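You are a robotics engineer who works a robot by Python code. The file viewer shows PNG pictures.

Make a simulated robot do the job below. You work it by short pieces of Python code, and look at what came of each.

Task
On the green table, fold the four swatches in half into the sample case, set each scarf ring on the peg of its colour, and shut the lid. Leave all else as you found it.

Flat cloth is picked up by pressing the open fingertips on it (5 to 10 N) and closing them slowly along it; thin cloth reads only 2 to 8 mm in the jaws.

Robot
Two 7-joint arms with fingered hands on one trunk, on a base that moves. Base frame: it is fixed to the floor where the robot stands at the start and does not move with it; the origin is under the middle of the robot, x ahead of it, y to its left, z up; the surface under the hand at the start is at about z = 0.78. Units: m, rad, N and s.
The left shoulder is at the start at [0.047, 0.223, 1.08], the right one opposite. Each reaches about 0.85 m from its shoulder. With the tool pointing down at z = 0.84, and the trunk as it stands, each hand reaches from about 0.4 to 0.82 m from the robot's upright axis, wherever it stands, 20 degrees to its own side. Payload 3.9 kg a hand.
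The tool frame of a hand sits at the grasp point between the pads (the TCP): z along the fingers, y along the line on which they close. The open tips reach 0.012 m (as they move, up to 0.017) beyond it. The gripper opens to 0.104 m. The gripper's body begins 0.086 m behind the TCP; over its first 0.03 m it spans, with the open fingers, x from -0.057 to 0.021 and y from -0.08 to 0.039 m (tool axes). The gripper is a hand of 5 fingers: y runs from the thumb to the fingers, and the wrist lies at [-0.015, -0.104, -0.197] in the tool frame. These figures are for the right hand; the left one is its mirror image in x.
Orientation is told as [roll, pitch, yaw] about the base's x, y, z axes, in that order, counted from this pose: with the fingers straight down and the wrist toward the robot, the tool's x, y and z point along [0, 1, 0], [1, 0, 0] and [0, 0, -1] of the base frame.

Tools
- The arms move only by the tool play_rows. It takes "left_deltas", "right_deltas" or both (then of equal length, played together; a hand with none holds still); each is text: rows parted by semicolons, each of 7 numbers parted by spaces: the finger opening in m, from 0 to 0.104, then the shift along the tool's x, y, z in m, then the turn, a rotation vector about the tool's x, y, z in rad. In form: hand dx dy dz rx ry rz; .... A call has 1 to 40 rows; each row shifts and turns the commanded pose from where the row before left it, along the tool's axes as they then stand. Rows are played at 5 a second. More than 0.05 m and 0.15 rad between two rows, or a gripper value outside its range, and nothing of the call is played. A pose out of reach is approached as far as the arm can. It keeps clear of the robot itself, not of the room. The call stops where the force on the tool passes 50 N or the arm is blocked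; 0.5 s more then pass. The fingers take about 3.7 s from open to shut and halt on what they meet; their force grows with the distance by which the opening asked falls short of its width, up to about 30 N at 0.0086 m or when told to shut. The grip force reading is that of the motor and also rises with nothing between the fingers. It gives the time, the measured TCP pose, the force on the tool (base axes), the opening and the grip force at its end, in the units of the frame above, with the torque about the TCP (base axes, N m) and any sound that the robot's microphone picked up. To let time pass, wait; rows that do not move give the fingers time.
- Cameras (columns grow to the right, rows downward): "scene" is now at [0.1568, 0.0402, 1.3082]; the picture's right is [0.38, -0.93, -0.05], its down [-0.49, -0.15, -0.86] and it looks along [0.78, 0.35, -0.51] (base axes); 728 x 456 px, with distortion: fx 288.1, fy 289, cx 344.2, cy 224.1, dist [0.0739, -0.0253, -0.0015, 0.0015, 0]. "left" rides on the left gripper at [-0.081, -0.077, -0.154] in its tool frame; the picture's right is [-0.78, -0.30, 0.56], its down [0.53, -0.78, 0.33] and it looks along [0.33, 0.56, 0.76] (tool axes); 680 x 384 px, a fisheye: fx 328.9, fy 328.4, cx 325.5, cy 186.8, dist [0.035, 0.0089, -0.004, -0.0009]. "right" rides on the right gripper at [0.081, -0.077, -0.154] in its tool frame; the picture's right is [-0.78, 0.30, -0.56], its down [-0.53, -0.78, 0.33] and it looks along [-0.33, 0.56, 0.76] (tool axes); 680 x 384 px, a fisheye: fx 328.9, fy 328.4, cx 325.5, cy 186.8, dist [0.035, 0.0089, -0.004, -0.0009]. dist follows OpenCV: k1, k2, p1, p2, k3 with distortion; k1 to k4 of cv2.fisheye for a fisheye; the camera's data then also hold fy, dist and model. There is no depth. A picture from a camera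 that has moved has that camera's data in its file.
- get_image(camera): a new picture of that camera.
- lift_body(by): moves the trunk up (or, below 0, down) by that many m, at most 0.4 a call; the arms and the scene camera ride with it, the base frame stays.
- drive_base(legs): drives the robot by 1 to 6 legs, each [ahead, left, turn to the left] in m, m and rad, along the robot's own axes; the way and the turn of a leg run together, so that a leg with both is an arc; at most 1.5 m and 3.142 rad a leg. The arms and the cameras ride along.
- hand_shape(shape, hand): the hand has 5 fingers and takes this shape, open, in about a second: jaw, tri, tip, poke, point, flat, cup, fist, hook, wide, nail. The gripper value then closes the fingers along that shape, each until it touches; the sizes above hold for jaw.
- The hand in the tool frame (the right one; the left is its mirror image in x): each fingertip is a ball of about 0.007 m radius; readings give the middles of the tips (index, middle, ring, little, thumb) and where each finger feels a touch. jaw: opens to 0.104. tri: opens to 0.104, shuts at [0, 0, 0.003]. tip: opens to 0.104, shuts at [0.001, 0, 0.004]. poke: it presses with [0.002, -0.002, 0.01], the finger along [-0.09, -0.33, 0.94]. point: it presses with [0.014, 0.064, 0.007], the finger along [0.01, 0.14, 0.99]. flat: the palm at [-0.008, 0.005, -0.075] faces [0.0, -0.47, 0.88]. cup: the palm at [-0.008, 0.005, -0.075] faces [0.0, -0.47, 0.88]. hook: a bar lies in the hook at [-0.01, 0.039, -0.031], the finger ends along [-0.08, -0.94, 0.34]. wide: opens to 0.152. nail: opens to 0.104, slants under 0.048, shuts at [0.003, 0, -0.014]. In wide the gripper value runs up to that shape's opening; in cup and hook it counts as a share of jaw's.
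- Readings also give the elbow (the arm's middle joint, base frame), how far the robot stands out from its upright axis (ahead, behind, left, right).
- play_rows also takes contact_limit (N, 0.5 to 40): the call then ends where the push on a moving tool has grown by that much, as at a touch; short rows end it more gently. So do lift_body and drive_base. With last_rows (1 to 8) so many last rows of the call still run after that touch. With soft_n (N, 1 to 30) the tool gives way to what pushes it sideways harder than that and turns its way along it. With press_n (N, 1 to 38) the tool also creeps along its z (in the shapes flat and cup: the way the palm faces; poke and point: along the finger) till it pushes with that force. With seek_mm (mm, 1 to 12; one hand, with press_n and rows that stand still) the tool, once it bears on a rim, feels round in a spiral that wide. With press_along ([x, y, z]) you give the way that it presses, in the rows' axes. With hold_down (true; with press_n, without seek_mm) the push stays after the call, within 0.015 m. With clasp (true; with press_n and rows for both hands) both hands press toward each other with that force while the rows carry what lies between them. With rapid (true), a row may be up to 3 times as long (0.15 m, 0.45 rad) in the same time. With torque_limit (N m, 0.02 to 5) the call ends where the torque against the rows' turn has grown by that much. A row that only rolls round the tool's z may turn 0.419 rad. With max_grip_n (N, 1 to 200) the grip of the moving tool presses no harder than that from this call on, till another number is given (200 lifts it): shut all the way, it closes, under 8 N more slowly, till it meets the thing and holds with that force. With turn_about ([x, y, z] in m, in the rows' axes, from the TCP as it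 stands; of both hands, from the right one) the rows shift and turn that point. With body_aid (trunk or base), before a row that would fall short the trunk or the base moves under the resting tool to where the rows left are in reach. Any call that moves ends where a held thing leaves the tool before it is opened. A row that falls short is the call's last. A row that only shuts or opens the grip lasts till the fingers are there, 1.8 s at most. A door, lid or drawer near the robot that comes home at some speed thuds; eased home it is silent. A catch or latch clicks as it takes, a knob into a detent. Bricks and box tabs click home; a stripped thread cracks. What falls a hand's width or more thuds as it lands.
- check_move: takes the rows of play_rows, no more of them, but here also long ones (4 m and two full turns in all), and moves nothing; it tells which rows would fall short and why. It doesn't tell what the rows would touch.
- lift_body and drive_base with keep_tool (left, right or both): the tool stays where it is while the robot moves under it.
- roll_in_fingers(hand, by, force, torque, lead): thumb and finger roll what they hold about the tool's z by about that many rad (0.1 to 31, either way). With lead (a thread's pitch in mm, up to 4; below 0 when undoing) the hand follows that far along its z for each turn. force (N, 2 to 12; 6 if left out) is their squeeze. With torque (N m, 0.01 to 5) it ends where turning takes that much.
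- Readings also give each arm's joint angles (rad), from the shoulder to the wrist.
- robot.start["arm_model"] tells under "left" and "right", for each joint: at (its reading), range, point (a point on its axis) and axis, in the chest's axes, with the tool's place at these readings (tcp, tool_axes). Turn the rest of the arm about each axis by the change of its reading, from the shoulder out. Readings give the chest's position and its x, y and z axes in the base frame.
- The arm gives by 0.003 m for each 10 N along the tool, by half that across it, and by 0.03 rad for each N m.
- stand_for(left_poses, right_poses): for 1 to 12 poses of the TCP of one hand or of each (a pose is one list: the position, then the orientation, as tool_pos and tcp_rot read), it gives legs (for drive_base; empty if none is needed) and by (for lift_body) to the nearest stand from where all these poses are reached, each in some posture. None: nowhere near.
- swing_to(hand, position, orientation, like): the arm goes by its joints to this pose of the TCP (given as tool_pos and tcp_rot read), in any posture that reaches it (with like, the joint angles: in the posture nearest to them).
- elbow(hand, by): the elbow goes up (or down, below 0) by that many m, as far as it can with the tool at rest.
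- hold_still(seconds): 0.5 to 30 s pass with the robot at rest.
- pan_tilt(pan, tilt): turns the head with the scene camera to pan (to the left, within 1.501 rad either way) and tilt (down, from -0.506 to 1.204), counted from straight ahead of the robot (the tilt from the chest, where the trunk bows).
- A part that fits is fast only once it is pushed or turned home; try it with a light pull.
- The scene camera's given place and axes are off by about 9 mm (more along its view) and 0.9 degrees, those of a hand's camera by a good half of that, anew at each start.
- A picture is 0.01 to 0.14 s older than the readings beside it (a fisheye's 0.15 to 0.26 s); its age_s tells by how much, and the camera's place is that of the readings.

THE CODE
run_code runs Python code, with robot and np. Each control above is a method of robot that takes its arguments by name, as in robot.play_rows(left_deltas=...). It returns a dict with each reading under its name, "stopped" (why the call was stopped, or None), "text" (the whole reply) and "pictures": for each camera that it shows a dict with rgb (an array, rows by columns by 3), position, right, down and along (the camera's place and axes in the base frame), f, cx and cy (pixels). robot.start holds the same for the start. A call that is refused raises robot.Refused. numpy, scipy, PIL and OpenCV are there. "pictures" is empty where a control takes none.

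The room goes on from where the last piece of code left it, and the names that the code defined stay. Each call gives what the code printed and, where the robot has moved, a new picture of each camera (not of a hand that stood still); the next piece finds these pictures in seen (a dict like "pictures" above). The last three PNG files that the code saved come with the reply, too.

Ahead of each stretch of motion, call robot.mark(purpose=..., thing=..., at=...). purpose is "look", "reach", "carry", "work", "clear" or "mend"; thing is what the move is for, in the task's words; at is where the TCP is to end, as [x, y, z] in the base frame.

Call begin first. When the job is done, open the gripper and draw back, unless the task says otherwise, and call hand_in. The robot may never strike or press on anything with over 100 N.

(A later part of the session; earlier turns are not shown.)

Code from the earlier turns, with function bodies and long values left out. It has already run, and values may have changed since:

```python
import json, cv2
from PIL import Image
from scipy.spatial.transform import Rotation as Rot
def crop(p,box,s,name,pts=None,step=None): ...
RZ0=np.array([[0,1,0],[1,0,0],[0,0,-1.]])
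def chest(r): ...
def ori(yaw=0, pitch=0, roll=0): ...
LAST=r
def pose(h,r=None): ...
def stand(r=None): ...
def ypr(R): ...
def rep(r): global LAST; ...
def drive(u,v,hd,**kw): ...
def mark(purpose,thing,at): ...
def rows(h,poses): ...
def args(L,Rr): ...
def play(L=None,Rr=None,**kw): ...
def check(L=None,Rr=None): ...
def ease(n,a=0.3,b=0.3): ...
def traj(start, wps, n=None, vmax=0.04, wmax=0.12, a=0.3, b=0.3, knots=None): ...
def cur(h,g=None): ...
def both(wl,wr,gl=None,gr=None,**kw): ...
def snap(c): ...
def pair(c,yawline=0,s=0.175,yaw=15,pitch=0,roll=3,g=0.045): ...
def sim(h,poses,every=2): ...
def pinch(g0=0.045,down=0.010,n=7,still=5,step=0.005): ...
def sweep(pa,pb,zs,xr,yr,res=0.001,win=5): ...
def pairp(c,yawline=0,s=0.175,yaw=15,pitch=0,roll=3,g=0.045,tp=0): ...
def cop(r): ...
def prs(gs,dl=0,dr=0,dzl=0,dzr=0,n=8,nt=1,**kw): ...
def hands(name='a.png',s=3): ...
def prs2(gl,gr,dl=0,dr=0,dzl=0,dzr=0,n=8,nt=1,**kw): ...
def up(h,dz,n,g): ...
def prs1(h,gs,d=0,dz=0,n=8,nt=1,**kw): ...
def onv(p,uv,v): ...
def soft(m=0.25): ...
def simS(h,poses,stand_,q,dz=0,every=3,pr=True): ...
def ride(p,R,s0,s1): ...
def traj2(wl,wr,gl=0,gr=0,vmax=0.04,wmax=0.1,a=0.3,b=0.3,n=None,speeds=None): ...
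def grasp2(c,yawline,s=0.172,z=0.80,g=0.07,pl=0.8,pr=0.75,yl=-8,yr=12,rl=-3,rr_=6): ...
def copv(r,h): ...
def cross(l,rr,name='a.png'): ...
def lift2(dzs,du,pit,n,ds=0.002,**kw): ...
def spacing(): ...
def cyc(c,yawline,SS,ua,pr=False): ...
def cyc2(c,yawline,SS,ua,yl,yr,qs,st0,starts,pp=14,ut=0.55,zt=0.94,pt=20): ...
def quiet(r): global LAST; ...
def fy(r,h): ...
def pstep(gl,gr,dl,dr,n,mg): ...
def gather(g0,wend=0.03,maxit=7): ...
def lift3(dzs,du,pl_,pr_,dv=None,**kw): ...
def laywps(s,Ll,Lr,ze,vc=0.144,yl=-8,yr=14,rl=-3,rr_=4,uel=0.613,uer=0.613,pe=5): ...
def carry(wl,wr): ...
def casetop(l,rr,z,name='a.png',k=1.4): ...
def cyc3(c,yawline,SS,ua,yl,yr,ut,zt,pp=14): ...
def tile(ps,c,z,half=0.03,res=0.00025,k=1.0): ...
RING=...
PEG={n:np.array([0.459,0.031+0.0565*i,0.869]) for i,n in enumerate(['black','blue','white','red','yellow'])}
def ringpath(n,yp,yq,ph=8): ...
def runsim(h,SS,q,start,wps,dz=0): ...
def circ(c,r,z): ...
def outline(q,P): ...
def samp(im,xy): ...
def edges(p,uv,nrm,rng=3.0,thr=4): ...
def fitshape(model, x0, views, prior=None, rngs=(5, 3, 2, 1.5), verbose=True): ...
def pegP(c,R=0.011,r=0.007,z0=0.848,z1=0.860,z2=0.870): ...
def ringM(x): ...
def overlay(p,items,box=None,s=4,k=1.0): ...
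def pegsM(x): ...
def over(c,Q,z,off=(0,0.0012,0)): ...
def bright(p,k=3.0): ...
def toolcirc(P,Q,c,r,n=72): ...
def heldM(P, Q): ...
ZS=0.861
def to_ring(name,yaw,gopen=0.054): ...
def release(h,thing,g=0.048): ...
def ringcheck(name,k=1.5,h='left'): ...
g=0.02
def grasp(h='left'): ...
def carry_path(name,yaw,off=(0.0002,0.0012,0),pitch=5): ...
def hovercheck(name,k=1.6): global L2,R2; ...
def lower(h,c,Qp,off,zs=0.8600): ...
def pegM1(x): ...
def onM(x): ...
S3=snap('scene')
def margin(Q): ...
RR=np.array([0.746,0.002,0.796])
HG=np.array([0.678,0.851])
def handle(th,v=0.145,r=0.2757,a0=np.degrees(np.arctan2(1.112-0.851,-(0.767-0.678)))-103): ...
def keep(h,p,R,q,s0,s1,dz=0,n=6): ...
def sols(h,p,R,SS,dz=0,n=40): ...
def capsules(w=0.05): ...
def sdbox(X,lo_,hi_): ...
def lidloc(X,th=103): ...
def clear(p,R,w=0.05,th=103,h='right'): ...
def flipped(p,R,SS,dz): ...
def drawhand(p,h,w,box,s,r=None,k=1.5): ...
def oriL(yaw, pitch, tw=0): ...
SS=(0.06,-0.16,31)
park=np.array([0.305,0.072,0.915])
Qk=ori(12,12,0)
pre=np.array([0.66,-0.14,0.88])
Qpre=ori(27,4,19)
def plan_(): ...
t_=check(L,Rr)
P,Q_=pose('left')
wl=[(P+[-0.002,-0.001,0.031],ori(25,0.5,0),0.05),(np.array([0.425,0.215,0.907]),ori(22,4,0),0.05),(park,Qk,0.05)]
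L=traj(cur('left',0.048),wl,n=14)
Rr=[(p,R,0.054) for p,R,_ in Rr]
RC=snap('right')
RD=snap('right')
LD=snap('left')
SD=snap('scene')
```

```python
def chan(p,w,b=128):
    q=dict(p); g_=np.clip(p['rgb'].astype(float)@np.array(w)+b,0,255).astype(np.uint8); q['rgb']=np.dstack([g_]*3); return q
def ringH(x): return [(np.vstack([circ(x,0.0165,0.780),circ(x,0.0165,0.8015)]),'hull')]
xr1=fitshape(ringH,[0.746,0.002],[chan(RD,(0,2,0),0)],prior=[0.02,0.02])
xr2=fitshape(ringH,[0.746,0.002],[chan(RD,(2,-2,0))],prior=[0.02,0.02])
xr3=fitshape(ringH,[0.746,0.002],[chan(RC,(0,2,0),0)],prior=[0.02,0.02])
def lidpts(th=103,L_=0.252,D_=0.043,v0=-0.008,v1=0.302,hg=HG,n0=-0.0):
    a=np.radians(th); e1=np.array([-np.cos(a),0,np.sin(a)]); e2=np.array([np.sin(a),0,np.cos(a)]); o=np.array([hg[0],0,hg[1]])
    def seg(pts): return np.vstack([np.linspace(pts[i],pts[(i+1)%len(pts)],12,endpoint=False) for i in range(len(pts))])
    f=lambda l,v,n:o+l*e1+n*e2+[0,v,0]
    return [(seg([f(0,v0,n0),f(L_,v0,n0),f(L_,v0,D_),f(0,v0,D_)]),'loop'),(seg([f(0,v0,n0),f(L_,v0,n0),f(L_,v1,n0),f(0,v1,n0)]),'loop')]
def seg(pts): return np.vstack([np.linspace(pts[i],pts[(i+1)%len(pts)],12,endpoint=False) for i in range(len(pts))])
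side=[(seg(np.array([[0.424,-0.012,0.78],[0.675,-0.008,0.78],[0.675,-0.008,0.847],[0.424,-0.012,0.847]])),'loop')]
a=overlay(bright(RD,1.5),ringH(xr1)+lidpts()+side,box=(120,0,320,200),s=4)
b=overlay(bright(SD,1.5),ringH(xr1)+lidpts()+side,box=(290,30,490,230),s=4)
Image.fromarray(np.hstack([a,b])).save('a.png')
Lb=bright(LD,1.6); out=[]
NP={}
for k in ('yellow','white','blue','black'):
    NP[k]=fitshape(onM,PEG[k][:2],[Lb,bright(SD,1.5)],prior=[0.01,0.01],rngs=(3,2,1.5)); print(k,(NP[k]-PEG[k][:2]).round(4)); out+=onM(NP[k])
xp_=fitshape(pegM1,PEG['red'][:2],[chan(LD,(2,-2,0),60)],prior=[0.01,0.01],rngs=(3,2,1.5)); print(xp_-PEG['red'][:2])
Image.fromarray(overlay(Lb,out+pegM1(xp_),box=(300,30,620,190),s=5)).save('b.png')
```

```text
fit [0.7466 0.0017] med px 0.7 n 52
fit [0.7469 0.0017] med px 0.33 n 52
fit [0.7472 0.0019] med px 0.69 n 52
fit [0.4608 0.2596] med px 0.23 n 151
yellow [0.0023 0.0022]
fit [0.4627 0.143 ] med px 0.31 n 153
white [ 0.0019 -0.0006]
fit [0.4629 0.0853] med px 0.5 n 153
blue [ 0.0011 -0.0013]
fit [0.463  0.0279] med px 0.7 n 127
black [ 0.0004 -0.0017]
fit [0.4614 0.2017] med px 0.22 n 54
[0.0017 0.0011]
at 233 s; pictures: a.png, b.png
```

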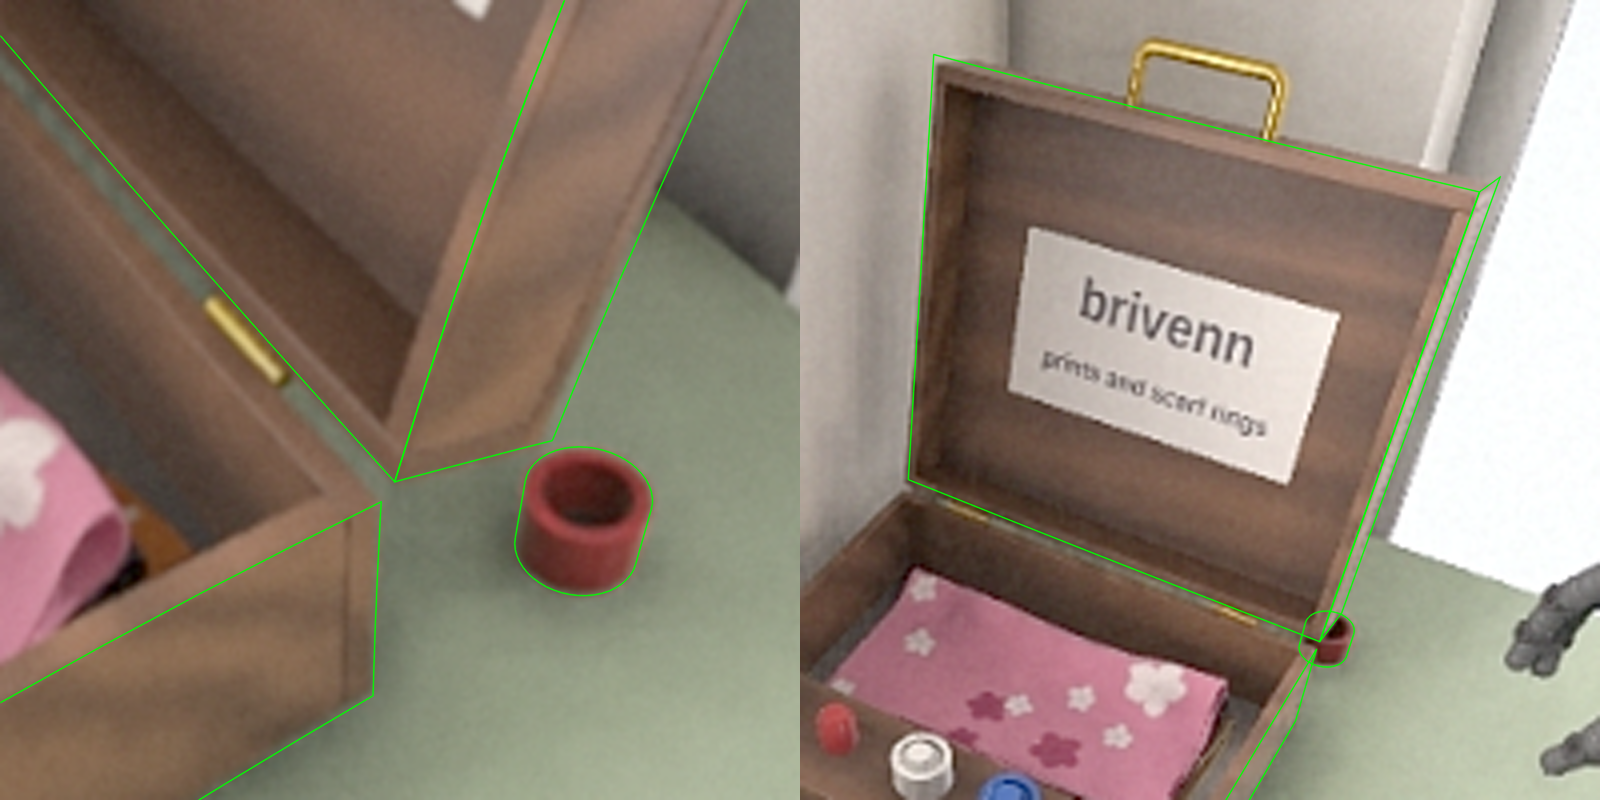

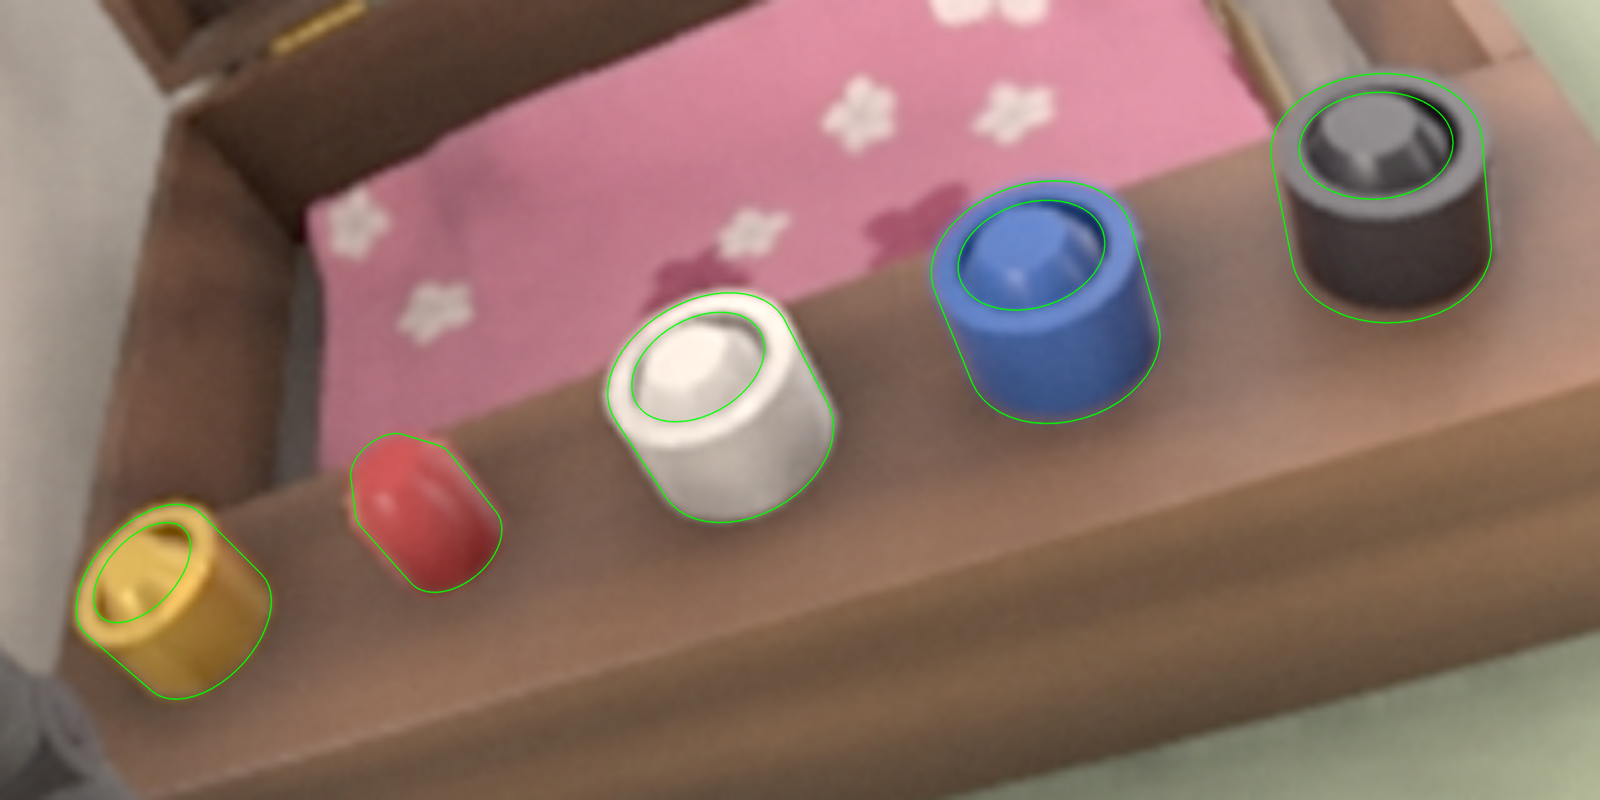

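```python
RING['red']=(0.7467,0.0017,0.8015)
Qg=ori(26,2,25); offR=(0,0.0012,0.004)
tgt=over(RING['red'],Qg,0.7966,offR)
wr=[(tgt+Qg@[-0.022,-0.004,-0.05],ori(26,2.5,24),0.052),(tgt+Qg@[-0.004,0,-0.02],Qg,0.052),(tgt,Qg,0.052)]
Rr=traj(cur('right',0.052),wr,vmax=0.026,a=0.25,b=0.5)
def ringclear(p,R,w,c,z0=0.78):
    Pc,rc,N=capsules(w); X=p+Pc@R.T
    d=np.c_[np.linalg.norm(X[:,:2]-np.array(c[:2]),axis=1)-0.0165,X[:,2]-(z0+0.0215)]
    s=np.linalg.norm(np.maximum(d,0),axis=1)+np.minimum(d.max(1),0)-rc
    return float(round(s.min(),4)),N[s.argmin()]
for p,R,w in Rr: print(p.round(4),[(float(a),b) for a,b in clear(p,R,w)],ringclear(p,R,w,RING['red']))
sim('right',Rr,2); check(None,Rr)
```

```text
[ 0.6634 -0.1383  0.8801] [(0.0971, 'ix'), (0.1038, 'ix'), (0.0879, 'th')] (0.1323, 'ix')
[ 0.675  -0.1332  0.8787] [(0.0921, 'ix'), (0.1005, 'ix'), (0.0866, 'th')] (0.1238, 'ix')
[ 0.6926 -0.1245  0.8758] [(0.0836, 'ix'), (0.0972, 'ix'), (0.0838, 'th')] (0.1111, 'ix')
[ 0.7134 -0.1118  0.8708] [(0.0737, 'ix'), (0.096, 'ix'), (0.0788, 'th')] (0.0956, 'ix')
[ 0.7314 -0.0974  0.8641] [(0.0655, 'ix'), (0.0968, 'th'), (0.0721, 'md')] (0.081, 'ix')
[ 0.7447 -0.0824  0.8565] [(0.0612, 'ix'), (0.0862, 'th'), (0.0643, 'md')] (0.0678, 'ix')
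[ 0.7537 -0.067   0.8481] [(0.0594, 'ix'), (0.0767, 'th'), (0.0556, 'md')] (0.0553, 'ix')
[ 0.7585 -0.0514  0.8392] [(0.0497, 'th'), (0.0672, 'th'), (0.0465, 'md')] (0.0432, 'ix')
[ 0.7594 -0.0373  0.8311] [(0.038, 'th'), (0.0571, 'th'), (0.0382, 'md')] (0.0327, 'ix')
[ 0.7559 -0.0238  0.8229] [(0.0291, 'th'), (0.0448, 'th'), (0.0298, 'md')] (0.0221, 'ix')
[ 0.7518 -0.0135  0.815 ] [(0.0256, 'th'), (0.0347, 'th'), (0.0217, 'md')] (0.0139, 'ix')
[ 0.7493 -0.0071  0.8077] [(0.022, 'th'), (0.0288, 'th'), (0.0145, 'md')] (0.0096, 'ix')
[ 0.7476 -0.0032  0.8017] [(0.0202, 'th'), (0.0251, 'th'), (0.0085, 'md')] (0.0085, 'ix')
[ 0.7466 -0.0011  0.7979] [(0.0192, 'th'), (0.0231, 'th'), (0.0046, 'md')] (0.0088, 'ix')
[ 0.7462 -0.0004  0.7966] [(0.0191, 'th'), (0.0224, 'th'), (0.0033, 'md')] (0.009, 'ix')
   right 0 [ 0.663 -0.138  0.88 ] elbow [ 0.468 -0.526  1.13 ] [ 1.37  1.18 -1.62  1.81 -2.15  0.61 -2.07] 0.0001
   right 2 [ 0.693 -0.124  0.876] elbow [ 0.481 -0.505  1.127] [ 1.38  1.1  -1.63  1.66 -2.04  0.58 -2.17] 0.0
   right 4 [ 0.731 -0.097  0.864] elbow [ 0.499 -0.464  1.118] [ 1.39  0.96 -1.64  1.43 -1.87  0.53 -2.33] 0.0001
   right 6 [ 0.754 -0.067  0.848] elbow [ 0.51  -0.424  1.106] [ 1.36  0.83 -1.63  1.24 -1.74  0.5  -2.46] 0.0001
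   right 8 [ 0.759 -0.037  0.831] elbow [ 0.513 -0.391  1.092] [ 1.33  0.73 -1.61  1.1  -1.67  0.48 -2.52] 0.0
   right 10 [ 0.752 -0.013  0.815] elbow [ 0.513 -0.371  1.082] [ 1.3   0.66 -1.62  1.05 -1.68  0.45 -2.49] 0.0
   right 12 [ 0.748 -0.003  0.802] elbow [ 0.512 -0.36   1.075] [ 1.29  0.62 -1.63  1.02 -1.7   0.43 -2.48] 0.0001
   right 14 [ 0.746 -0.     0.797] elbow [ 0.511 -0.356  1.073] [ 1.28  0.61 -1.63  1.   -1.7   0.42 -2.48] 0.0
every row is in reach
right fingertips at the last pose, as now bent (base frame): [[0.754, 0.172, 0.797], [0.764, 0.159, 0.79], [0.753, 0.102, 0.835], [0.761, 0.09, 0.836], [0.704, 0.123, 0.792]]
at 233 s; pictures: scene
```

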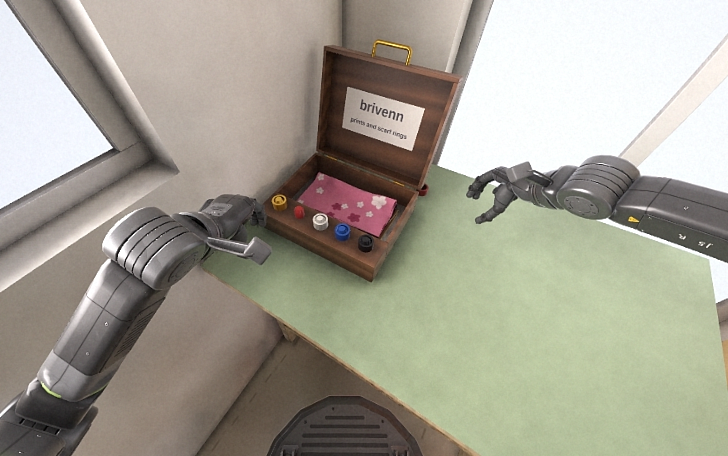

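```python
mark('reach','red scarf ring',tgt)
play(None,Rr)
RE=snap('right')
xr4=fitshape(ringH,RING['red'][:2],[chan(RE,(2,-2,0))],prior=[0.02,0.02])
P,Q=pose('right'); print('ring axis rel. to tip centre',(xr4-(P+Q@offR)[:2]).round(4))
Image.fromarray(overlay(bright(RE,1.5),ringH(xr4),box=(230,130,450,350),s=4)).save('a.png')
```

```text
t 237.0 stopped: None stand [ 0.063 -0.163 31.055] chest [ 0.05  -0.172  1.168]
  left [0.3259 0.2013 0.9146] [23.5 12.1  0. ] F [-0.   0.3 -0.2] w 0.0495 gf 0.0 elbow [-0.04   0.229  0.898] q [ 0.3   0.55 -0.36  2.42  0.29 -1.59  0.56]
  right [0.7462 0.0011 0.796 ] [26.1  1.8 25.1] F [-0.  -0.2  0.1] w 0.0522 gf 0.0 elbow [ 0.511 -0.357  1.07 ] q [ 1.26  0.62 -1.59  1.02 -1.72  0.44 -2.47]
  * right joints allow a turn about the tool's z of : [1.396, 0.0]
fit [0.746  0.0012] med px 0.17 n 31
ring axis rel. to tip centre [-0.0006 -0.0021]
at 237 s; pictures: scene, right, a.png
```

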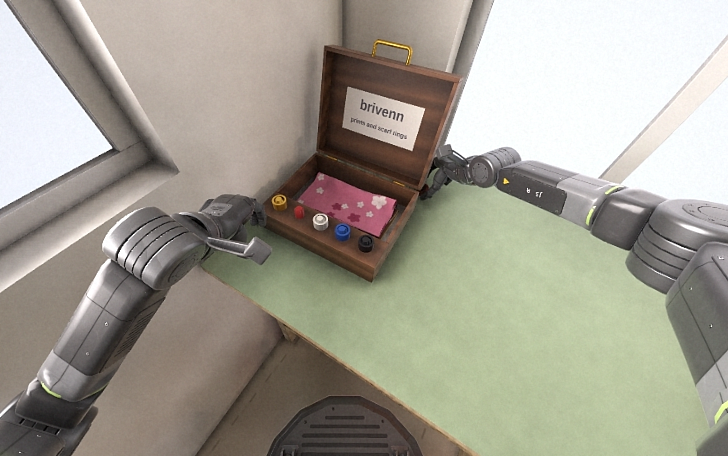

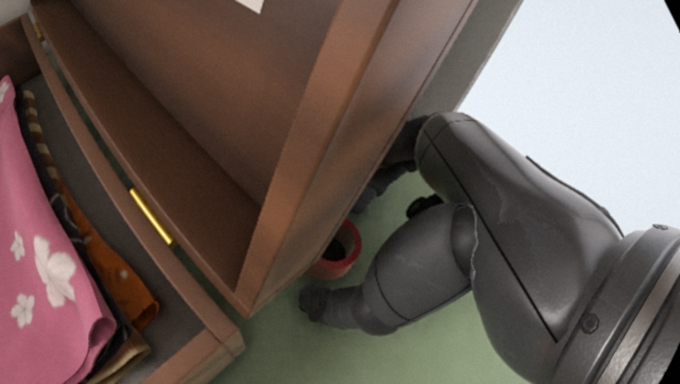

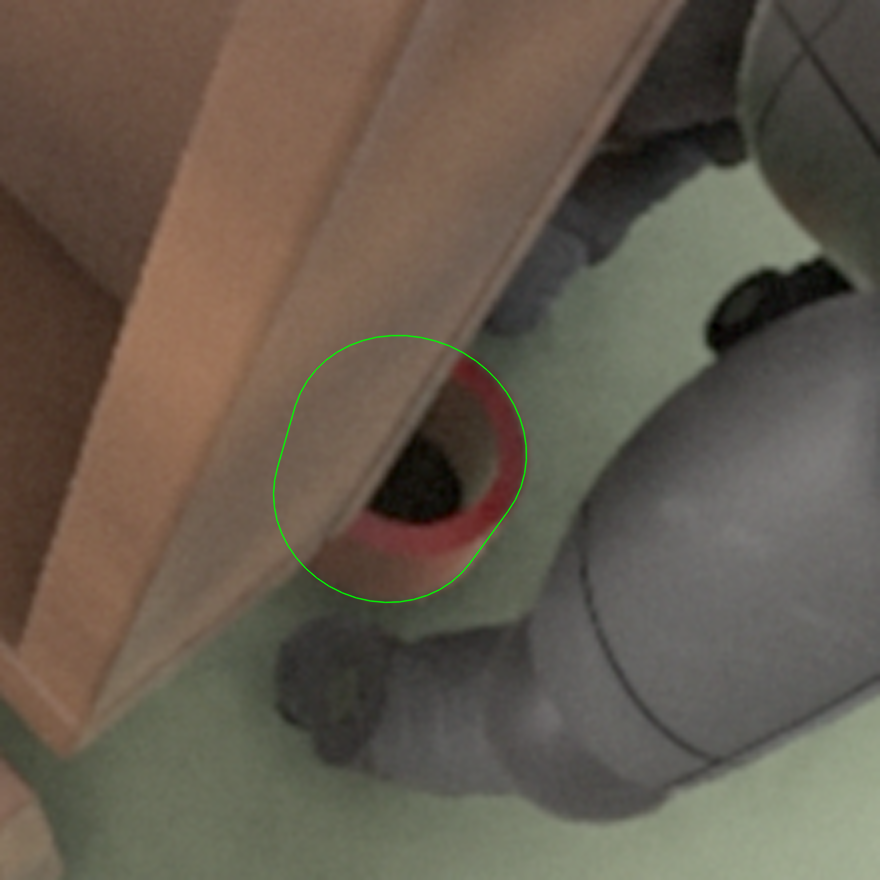

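```python
ok=grasp('right'); print(ok, LAST['right_fingertips'])
RF=snap('right')
xr5=fitshape(ringH,xr4,[chan(RF,(2,-2,0))],prior=[0.02,0.02])
P,Q=pose('right'); print('ring axis rel. to tip centre',(xr5-(P+Q@offR)[:2]).round(4))
Image.fromarray(overlay(bright(RF,1.5),ringH(xr5),box=(260,170,420,330),s=5)).save('a.png')
```

```text
t 238.5 stopped: None stand [ 0.063 -0.163 31.055] chest [ 0.05  -0.172  1.168]
  left [0.3259 0.2014 0.9146] [23.5 12.1  0. ] F [ 0.1  0.3 -0.2] w 0.0495 gf 0.1 elbow [-0.04   0.229  0.898] q [ 0.3   0.55 -0.36  2.42  0.29 -1.59  0.56]
  right [0.7463 0.0009 0.7957] [26.1  1.8 25. ] F [ 0.  -0.4  0.1] w 0.0271 gf 5.7 elbow [ 0.511 -0.357  1.07 ] q [ 1.26  0.62 -1.59  1.02 -1.73  0.44 -2.47]
  * left_mean force : [-0.13, 0.3, -0.11]
  * right_mean force : [0.17, -0.33, 0.29]
  * right_touch : [[0.0072, 0.0137, 0.0032], [-0.0054, 0.0148, 0.0034], None, None, [0.0003, -0.0159, 0.003]]
  * right joints allow a turn about the tool's z of : [1.396, 0.0]
True [[0.0088, 0.019, 0.0037], [-0.0073, 0.0208, 0.0044], [-0.0251, -0.0069, -0.0612], [-0.036, -0.0086, -0.0673], [-0.0002, -0.0215, 0.0032]]
fit [0.7481 0.0007] med px 0.13 n 21
ring axis rel. to tip centre [ 0.0013 -0.0023]
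at 238 s; pictures: scene, right, a.png
```

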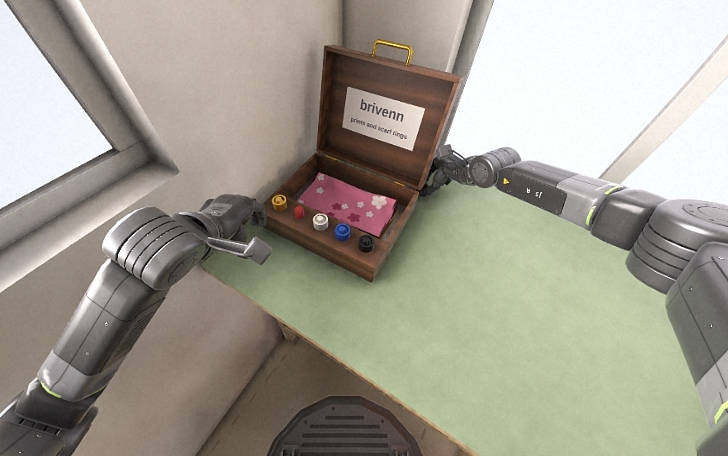

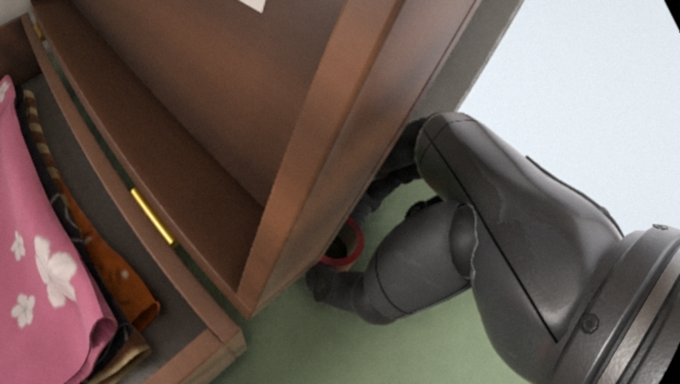

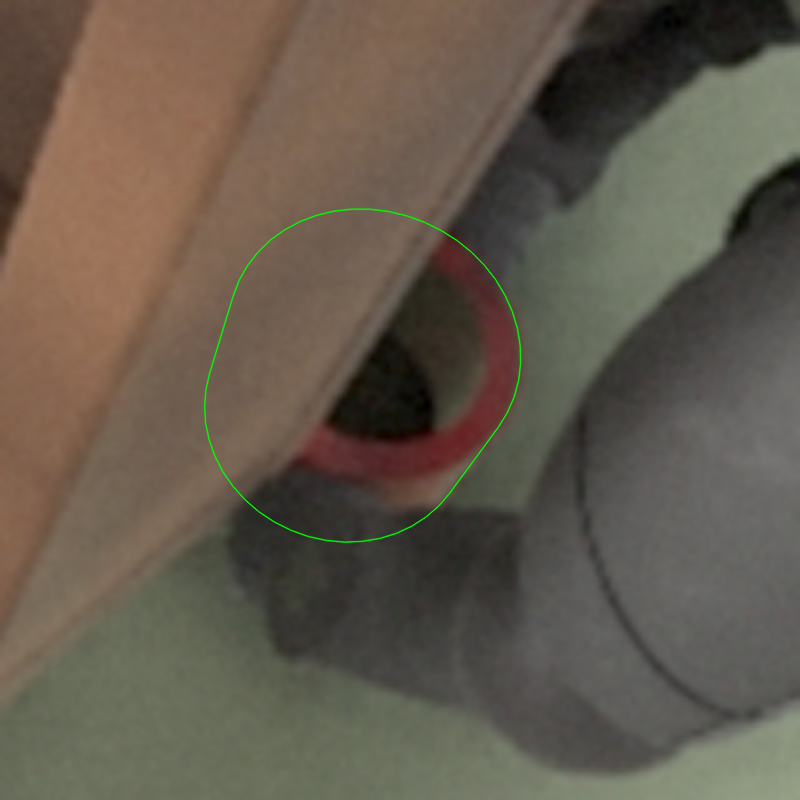

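```python
P,Q=pose('right')
offH=Q.T@(np.array([xr5[0],xr5[1],0.7925])-P); print('axis point in tool',offH.round(4))
PR=np.array([0.4607,0.2013])
for yp in (35,40,45,50,55,60):
    Qp=ori(yp,1.8,25); t_=over(PR,Qp,0.8612,offH)
    print(yp,[(ringclear(t_,Qp,w,(0.4615,0.1437),0.847),ringclear(t_,Qp,w,(0.459,0.258),0.847)) for w in (0.027,0.042)])
yp=45; Qp=ori(yp,1.8,25); goal=over(PR,Qp,0.8925,offH)
wr=[(np.array([0.751,-0.022,0.811]),ori(26,1.8,25),g),(np.array([0.738,-0.068,0.85]),ori(27,1.8,25),g),(np.array([0.665,-0.072,0.893]),ori(31,0,23),g),(np.array([0.565,0.03,0.914]),ori(39,0,23),g),(np.array([0.478,0.172,0.909]),ori(44.5,1.5,24.5),g),(goal,Qp,g)]
Rr=traj(cur('right',g),wr,vmax=0.036,a=0.25,b=0.3)
for p,R,w in Rr: print(p.round(4),[(float(a),b) for a,b in clear(p,R,0.027)])
sim('right',Rr,3); check(None,Rr)
```

```text
axis point in tool [-0.0023  0.0014  0.0025]
35 [((0.0159, 'th'), (0.0159, 'ix')), ((0.0174, 'th'), (0.0143, 'ix'))]
40 [((0.0125, 'th'), (0.0147, 'ix')), ((0.0137, 'th'), (0.0122, 'ix'))]
45 [((0.0094, 'th'), (0.0131, 'ix')), ((0.01, 'th'), (0.0102, 'ix'))]
50 [((0.0066, 'th'), (0.0114, 'ix')), ((0.0067, 'th'), (0.0083, 'ix'))]
55 [((0.0042, 'th'), (0.0099, 'ix')), ((0.0034, 'th'), (0.006, 'ix'))]
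60 [((0.0018, 'th'), (0.0083, 'ix')), ((-0.0003, 'th'), (0.0039, 'ix'))]
[ 0.747  -0.0012  0.797 ] [(0.018, 'th'), (0.0293, 'th'), (0.0032, 'md')]
[ 0.7489 -0.0075  0.801 ] [(0.0214, 'th'), (0.0344, 'th'), (0.0072, 'md')]
[ 0.7508 -0.0177  0.8079] [(0.0273, 'th'), (0.0421, 'th'), (0.0141, 'md')]
[ 0.7503 -0.0326  0.8184] [(0.0348, 'th'), (0.0513, 'th'), (0.0246, 'md')]
[ 0.7461 -0.0537  0.8332] [(0.0427, 'ix'), (0.0643, 'th'), (0.0394, 'md')]
[ 0.7378 -0.0681  0.8504] [(0.0439, 'ix'), (0.0706, 'th'), (0.0566, 'md')]
[ 0.7176 -0.0704  0.8682] [(0.0371, 'ix'), (0.0652, 'ix'), (0.0743, 'md')]
[ 0.6872 -0.0717  0.8845] [(0.0354, 'ix'), (0.0549, 'ix'), (0.0904, 'md')]
[ 0.6603 -0.0717  0.8944] [(0.0346, 'ix'), (0.0569, 'ix'), (0.1002, 'md')]
[ 0.6376 -0.0612  0.9011] [(0.0328, 'ix'), (0.056, 'ix'), (0.1068, 'md')]
[ 0.6159 -0.0399  0.9068] [(0.0336, 'md'), (0.0511, 'md'), (0.1125, 'md')]
[ 0.5953 -0.0127  0.9111] [(0.0405, 'rg'), (0.0508, 'md'), (0.1168, 'md')]
[0.5759 0.0152 0.9136] [(0.0542, 'lt'), (0.0533, 'md'), (0.1193, 'md')]
[0.5578 0.0397 0.914 ] [(0.0692, 'lt'), (0.0538, 'md'), (0.1198, 'md')]
[0.541  0.0647 0.9137] [(0.0847, 'lt'), (0.0536, 'md'), (0.1196, 'md')]
[0.5251 0.091  0.9132] [(0.0991, 'lt'), (0.0532, 'md'), (0.1192, 'md')]
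[0.5099 0.1177 0.9123] [(0.1128, 'lt'), (0.0523, 'md'), (0.1183, 'md')]
[0.4964 0.1415 0.9112] [(0.1249, 'lt'), (0.0512, 'md'), (0.1172, 'md')]
[0.485  0.1608 0.9099] [(0.1353, 'lt'), (0.05, 'md'), (0.116, 'md')]
[0.4755 0.1759 0.9083] [(0.1438, 'lt'), (0.0484, 'md'), (0.1144, 'md')]
[0.4682 0.187  0.9027] [(0.1494, 'lt'), (0.0428, 'md'), (0.1088, 'md')]
[0.4631 0.1948 0.897 ] [(0.1529, 'lt'), (0.0372, 'md'), (0.1032, 'md')]
[0.46   0.1994 0.8936] [(0.1551, 'lt'), (0.0338, 'md'), (0.0998, 'md')]
[0.4589 0.2009 0.8925] [(0.1558, 'lt'), (0.0327, 'md'), (0.0987, 'md')]
   right 0 [ 0.747 -0.001  0.797] elbow [ 0.511 -0.357  1.069] [ 1.26  0.62 -1.59  1.01 -1.71  0.44 -2.49] 0.0001
   right 3 [ 0.75  -0.033  0.818] elbow [ 0.512 -0.39   1.083] [ 1.29  0.72 -1.58  1.11 -1.7   0.47 -2.5 ] 0.0
   right 6 [ 0.718 -0.07   0.868] elbow [ 0.504 -0.45   1.113] [ 1.37  0.92 -1.6   1.41 -1.78  0.56 -2.38] 0.0
   right 9 [ 0.638 -0.061  0.901] elbow [ 0.497 -0.474  1.131] [ 1.43  1.   -1.61  1.73 -1.94  0.69 -2.16] 0.0
   right 12 [0.576 0.015 0.914] elbow [ 0.515 -0.419  1.127] [ 1.45  0.83 -1.6   1.79 -2.07  0.78 -1.99] 0.0
   right 15 [0.525 0.091 0.913] elbow [ 0.522 -0.35   1.118] [ 1.44  0.61 -1.59  1.75 -2.17  0.83 -1.86] 0.0
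   right 18 [0.485 0.161 0.91 ] elbow [ 0.515 -0.282  1.108] [ 1.43  0.4  -1.59  1.63 -2.23  0.84 -1.8 ] 0.0
   right 21 [0.463 0.195 0.897] elbow [ 0.504 -0.248  1.097] [ 1.4   0.29 -1.59  1.54 -2.28  0.83 -1.77] 0.0002
   right 23 [0.459 0.201 0.892] elbow [ 0.501 -0.242  1.094] [ 1.39  0.27 -1.59  1.52 -2.29  0.83 -1.76] 0.0
every row is in reach
right fingertips at the last pose, as now bent (base frame): [[0.415, 0.307, 0.893], [0.428, 0.299, 0.885], [0.447, 0.252, 0.936], [0.457, 0.244, 0.937], [0.399, 0.268, 0.888]]
at 238 s; pictures: scene
```

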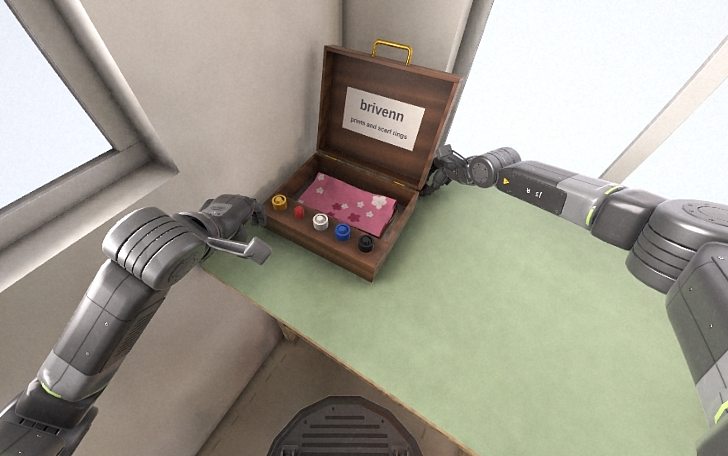

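```python
def hh(pl,Rl,wl_,pr,Rr_,wr_):
    A,ra,Na=capsules(wl_); B,rb,Nb=capsules(wr_); A=pl+(A*[-1,1,1])@Rl.T; B=pr+B@Rr_.T
    D=np.linalg.norm(A[:,None]-B[None],axis=2)-ra[:,None]-rb[None]; i,j=np.unravel_index(D.argmin(),D.shape); return float(D.min().round(3)),Na[i],Nb[j]
d_=min(hh(*pose('left'),0.05,p,R,0.027) for p,R,_ in Rr); print(d_)
Pg,Qg_=pose('right')
if d_[0]>0.03:
    mark('carry','red scarf ring',(goal[0],goal[1],ZS)); play(None,Rr)
    RG=snap('right'); LG=snap('left'); SG=snap('scene')
    P,Q=pose('right')
    def heldW(x):
        Q2=Rot.from_rotvec([x[3],x[4],0]).as_matrix()@RZ0; P2=x[:3]
        return [(np.vstack([toolcirc(P2,Q2,(0,0,0),0.0165),toolcirc(P2,Q2,(0,0,0.0215),0.0165)]),'hull'),(toolcirc(P2,Q2,(0,0,0),0.012),'loop')]
    c0=P+Q@offH+[0,0,0.009]
    items=heldW(np.r_[c0,0,0])+pegM1(PR)
    Image.fromarray(np.hstack([cv2.resize(overlay(bright(p,1.6),items),(560,560),interpolation=cv2.INTER_CUBIC) for p in (RG,LG,SG)])).save('a.png')
```

```text
(0.063, 'ix', 'cam')
t 244.0 stopped: None stand [ 0.063 -0.163 31.055] chest [ 0.049 -0.171  1.168]
  left [0.3253 0.2023 0.9144] [23.5 12.1 -0.1] F [-0.7  0.1 -0.1] w 0.0495 gf 0.0 elbow [-0.04   0.228  0.898] q [ 0.3   0.55 -0.37  2.42  0.29 -1.59  0.56]
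  right [0.4588 0.2022 0.8916] [44.7  1.9 24.8] F [-0.2 -0.6  0.1] w 0.0255 gf 6.4 elbow [ 0.502 -0.241  1.097] q [ 1.4   0.28 -1.61  1.54 -2.3   0.83 -1.73]
  * right_touch : [[0.0075, 0.014, 0.0033], [-0.0066, 0.0155, 0.0036], None, None, [-0.0008, -0.0178, 0.0029]]
  * right joints allow a turn about the tool's z of : [1.92, -0.524]
at 244 s; pictures: scene, right, a.png
```

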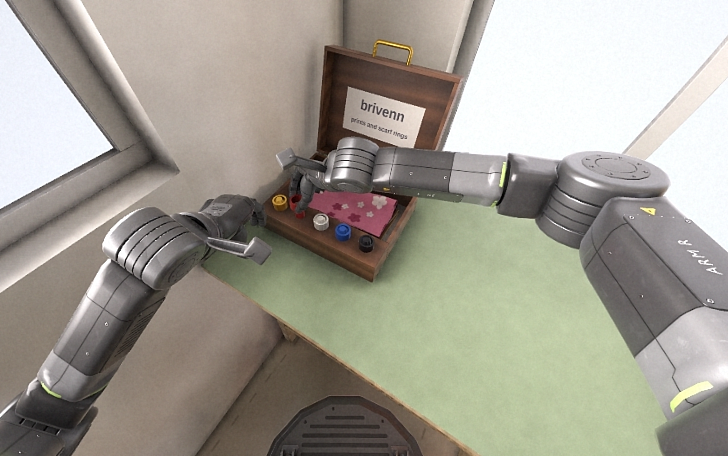

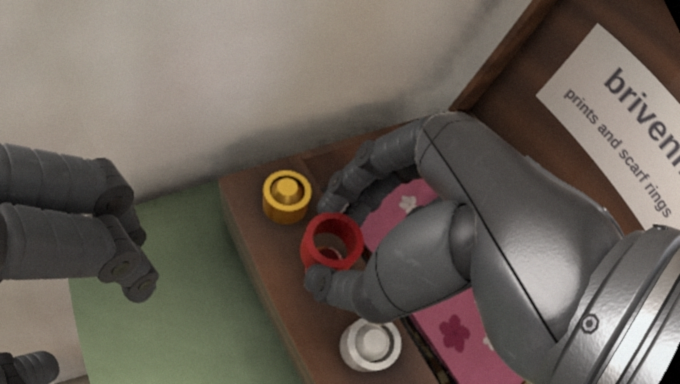

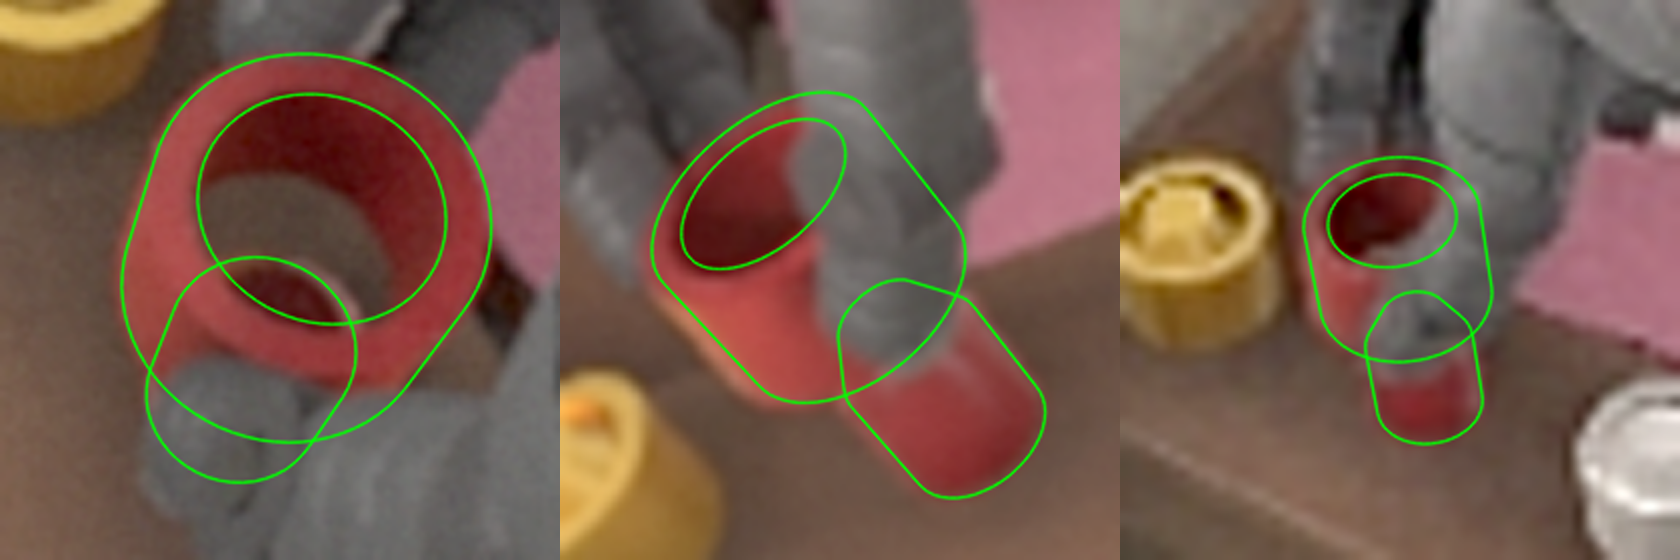

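```python
xh=fitshape(heldW,np.r_[c0,0,0],[bright(RG,1.8),bright(LG,1.8)],prior=[0.01,0.01,0.01,0.1,0.1],rngs=(2,1.5,1.5))
xhR=fitshape(heldW,np.r_[c0,0,0],[bright(RG,1.8)],prior=[0.01,0.01,0.0005,0.1,0.1],rngs=(2,1.5,1.5))
print(c0.round(4))
def onM2(x): return [(np.vstack([circ(x,0.0165,x[2]-0.0215),circ(x,0.0165,x[2])]),'hull'),(circ(x,0.012,x[2]),'loop')]
for nm,views in (('R',[bright(RG,1.6)]),('L',[bright(LG,1.6)]),('RL',[bright(RG,1.6),bright(LG,1.6)])):
    pz=0.00005 if len(views)==1 else 0.01
    a=fitshape(onM2,[0.4615,0.1437,0.8675],views,prior=[0.01,0.01,pz],rngs=(3,2,1.5),verbose=False); b=fitshape(onM2,[0.459,0.258,0.8675],views,prior=[0.01,0.01,pz],rngs=(3,2,1.5),verbose=False)
    print(nm,a.round(4),b.round(4),'mid',((a+b)/2).round(4))
items=heldW(xh)+pegM1(PR)
Image.fromarray(np.hstack([cv2.resize(overlay(bright(p,1.6),items),(560,560),interpolation=cv2.INTER_CUBIC) for p in (RG,LG,SG)])).save('a.png')
```

```text
fit [ 0.4601  0.2024  0.8975  0.0675 -0.0153] med px 0.29 n 242
fit [ 0.4598  0.2021  0.8982  0.0627 -0.0178] med px 0.21 n 134
[0.4606 0.2025 0.8974]
R [0.462  0.1419 0.8675] [0.4596 0.2578 0.8675] mid [0.4608 0.1998 0.8675]
L [0.4614 0.1431 0.8675] [0.4596 0.2587 0.8675] mid [0.4605 0.2009 0.8675]
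RL [0.4619 0.1422 0.8676] [0.4594 0.2578 0.8678] mid [0.4606 0.2    0.8677]
at 244 s; pictures: a.png
```

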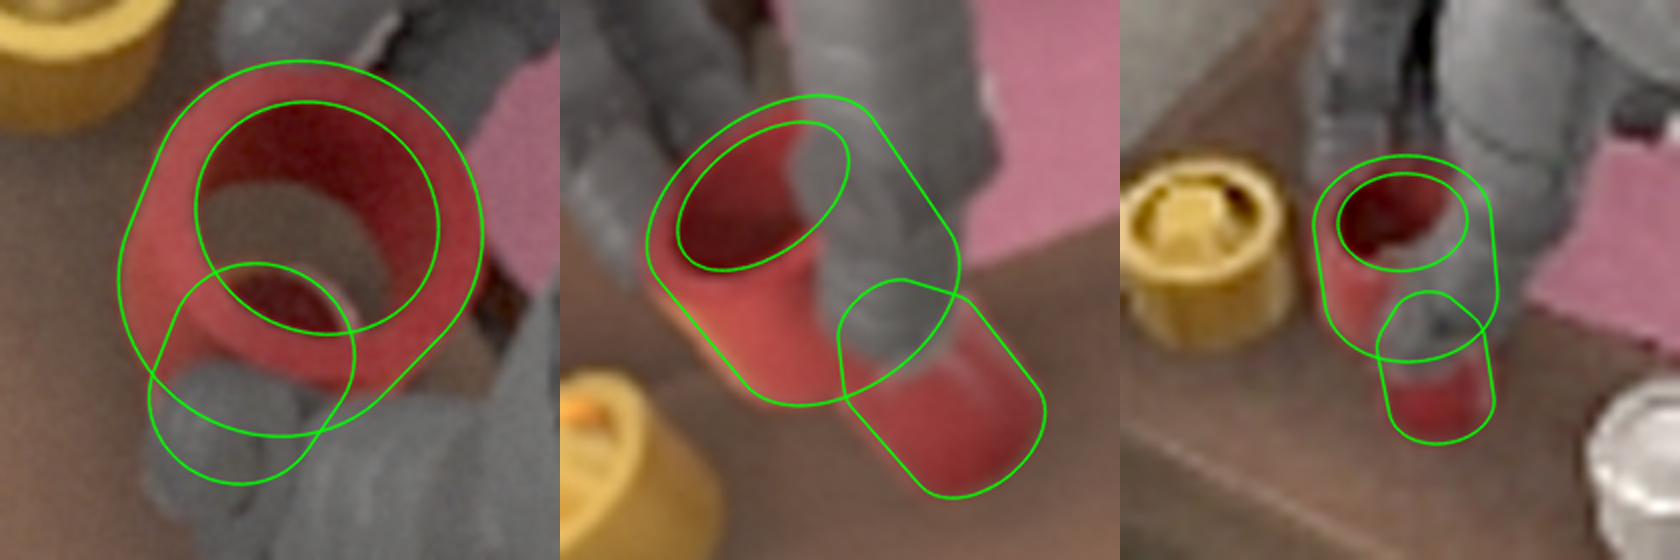

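```python
P,Q=pose('right')
tv=np.array([0.065,-0.016,0]); mid=np.array([0.4600,0.2023,0.8977])+Rot.from_rotvec(tv).apply([0,0,-0.01075])
offM=Q.T@(mid-P); Qn=Rot.from_rotvec(-tv*0.9).as_matrix()@Q; print(ypr(Qn))
def at(z): return np.array([0.4607,0.2006,z])-Qn@offM
Rr=traj(cur('right',g),[(at(0.881),Qn,g),(at(0.8548),Qn,g)],n=9,a=0.1,b=0.45,knots=[0,0.3,1])
print(np.array([p for p,_,_ in Rr]).round(4))
r=play(None,Rr,contact_limit=3)
RH=snap('right'); LH=snap('left')
Image.fromarray(np.hstack([cv2.resize(bright(RH,1.7)['rgb'][170:320,260:410],None,fx=5,fy=5,interpolation=cv2.INTER_CUBIC),cv2.resize(bright(LH,1.7)['rgb'][50:200,310:460],None,fx=5,fy=5,interpolation=cv2.INTER_CUBIC)])).save('a.png')
```

```text
[44.7 -1.1 23. ]
[[0.459  0.2014 0.8903]
 [0.4594 0.2002 0.8872]
 [0.4594 0.2    0.8833]
 [0.4594 0.2    0.8785]
 [0.4594 0.2    0.873 ]
 [0.4594 0.2    0.8675]
 [0.4594 0.2    0.8632]
 [0.4594 0.2    0.8604]
 [0.4594 0.2    0.8595]]
t 246.7 stopped: stopped in row 9 (right hand): the force on the tool changed by as much as was asked; the commanded pose now lies on the row's line, as far along as the tool got stand [ 0.063 -0.163 31.055] chest [ 0.049 -0.171  1.168]
  left [0.3252 0.2022 0.9144] [23.5 12.1 -0.1] F [-0.6  0.2  0. ] w 0.0495 gf 0.0 elbow [-0.04   0.228  0.898] q [ 0.3   0.55 -0.37  2.42  0.29 -1.59  0.56]
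  right [0.4598 0.1993 0.8616] [44.7 -0.9 23.2] F [ 0.1 -0.   1.4] w 0.0256 gf 6.1 elbow [ 0.497 -0.234  1.088] q [ 1.37  0.25 -1.64  1.47 -2.27  0.82 -1.77]
  * right_touch : [[0.0066, 0.0139, 0.0035], [-0.0084, 0.0145, 0.0059], None, None, [0.0007, -0.0172, 0.0026]]
  * right joints allow a turn about the tool's z of : [1.745, -0.524]
  * stopped in row 9 (right hand) : the force on the tool changed by as much as was asked; the commanded pose now lies on the row's line, as far along as the tool got
at 247 s; pictures: scene, right, a.png
```

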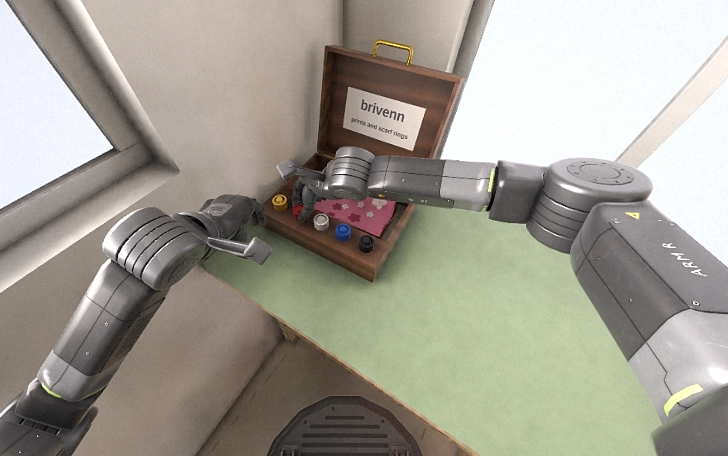

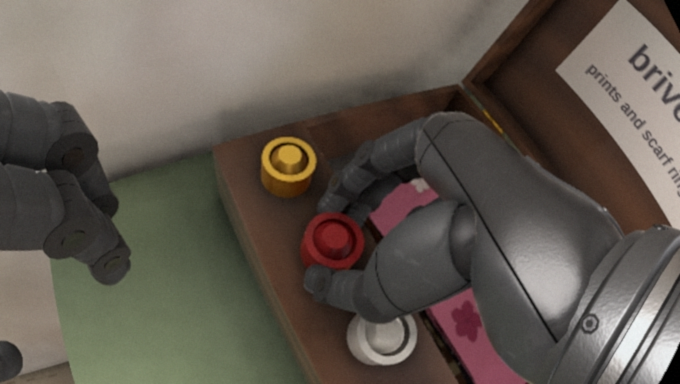

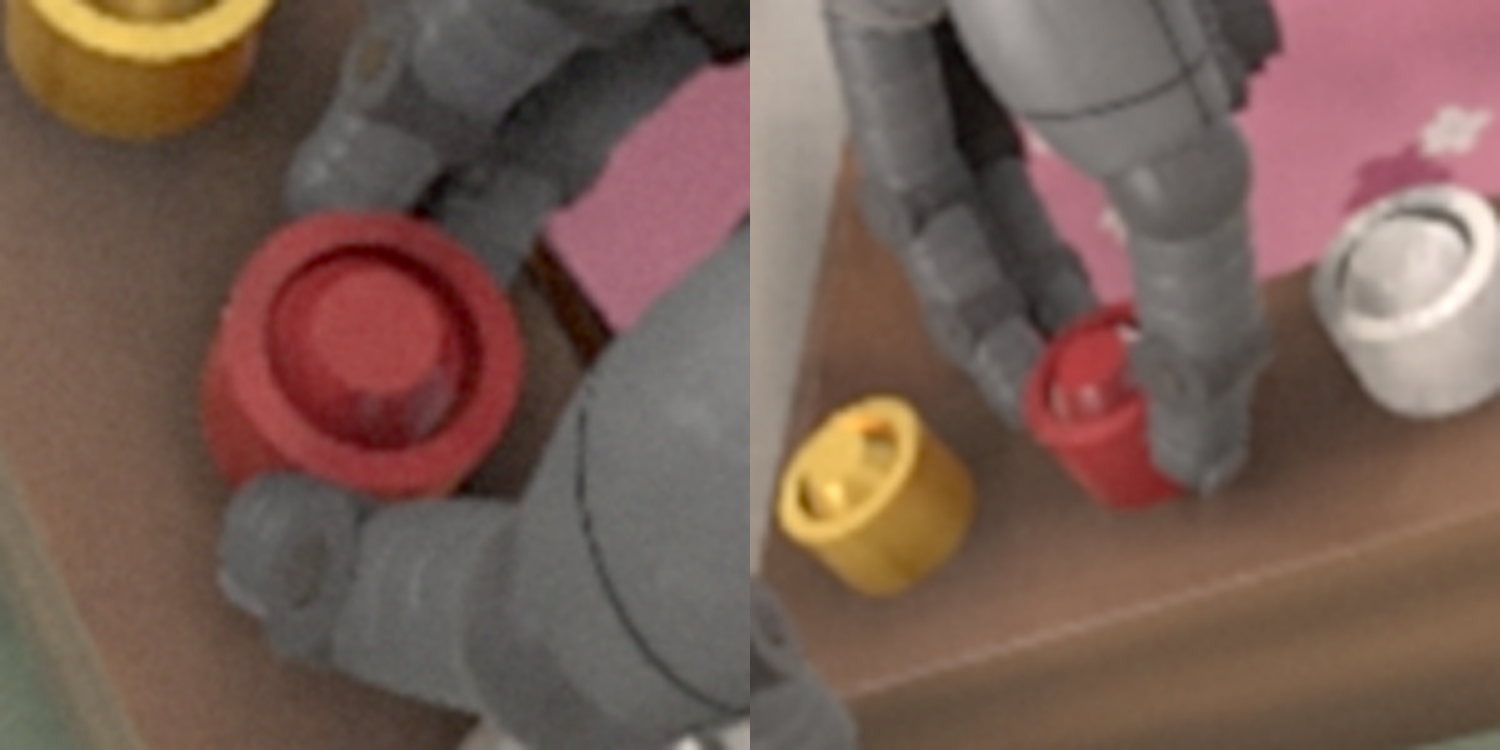

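```python
crop(bright(RD,1.4),(150,55,270,135),8,'a.png',step=10); A=np.array(Image.open('a.png'))
crop(bright(RE,1.4),(110,170,270,360),5,'b.png',step=20)
crop(bright(SD,1.4),(355,28,430,80),14,'c.png',step=10); c1=np.array(Image.open('c.png'))
crop(bright(S3,1.4),(275,10,335,62),14,'c.png',step=10); c2=np.array(Image.open('c.png'))
Image.fromarray(np.hstack([c1,c2])).save('c.png')
```

```text
at 247 s; pictures: a.png, b.png, c.png
```

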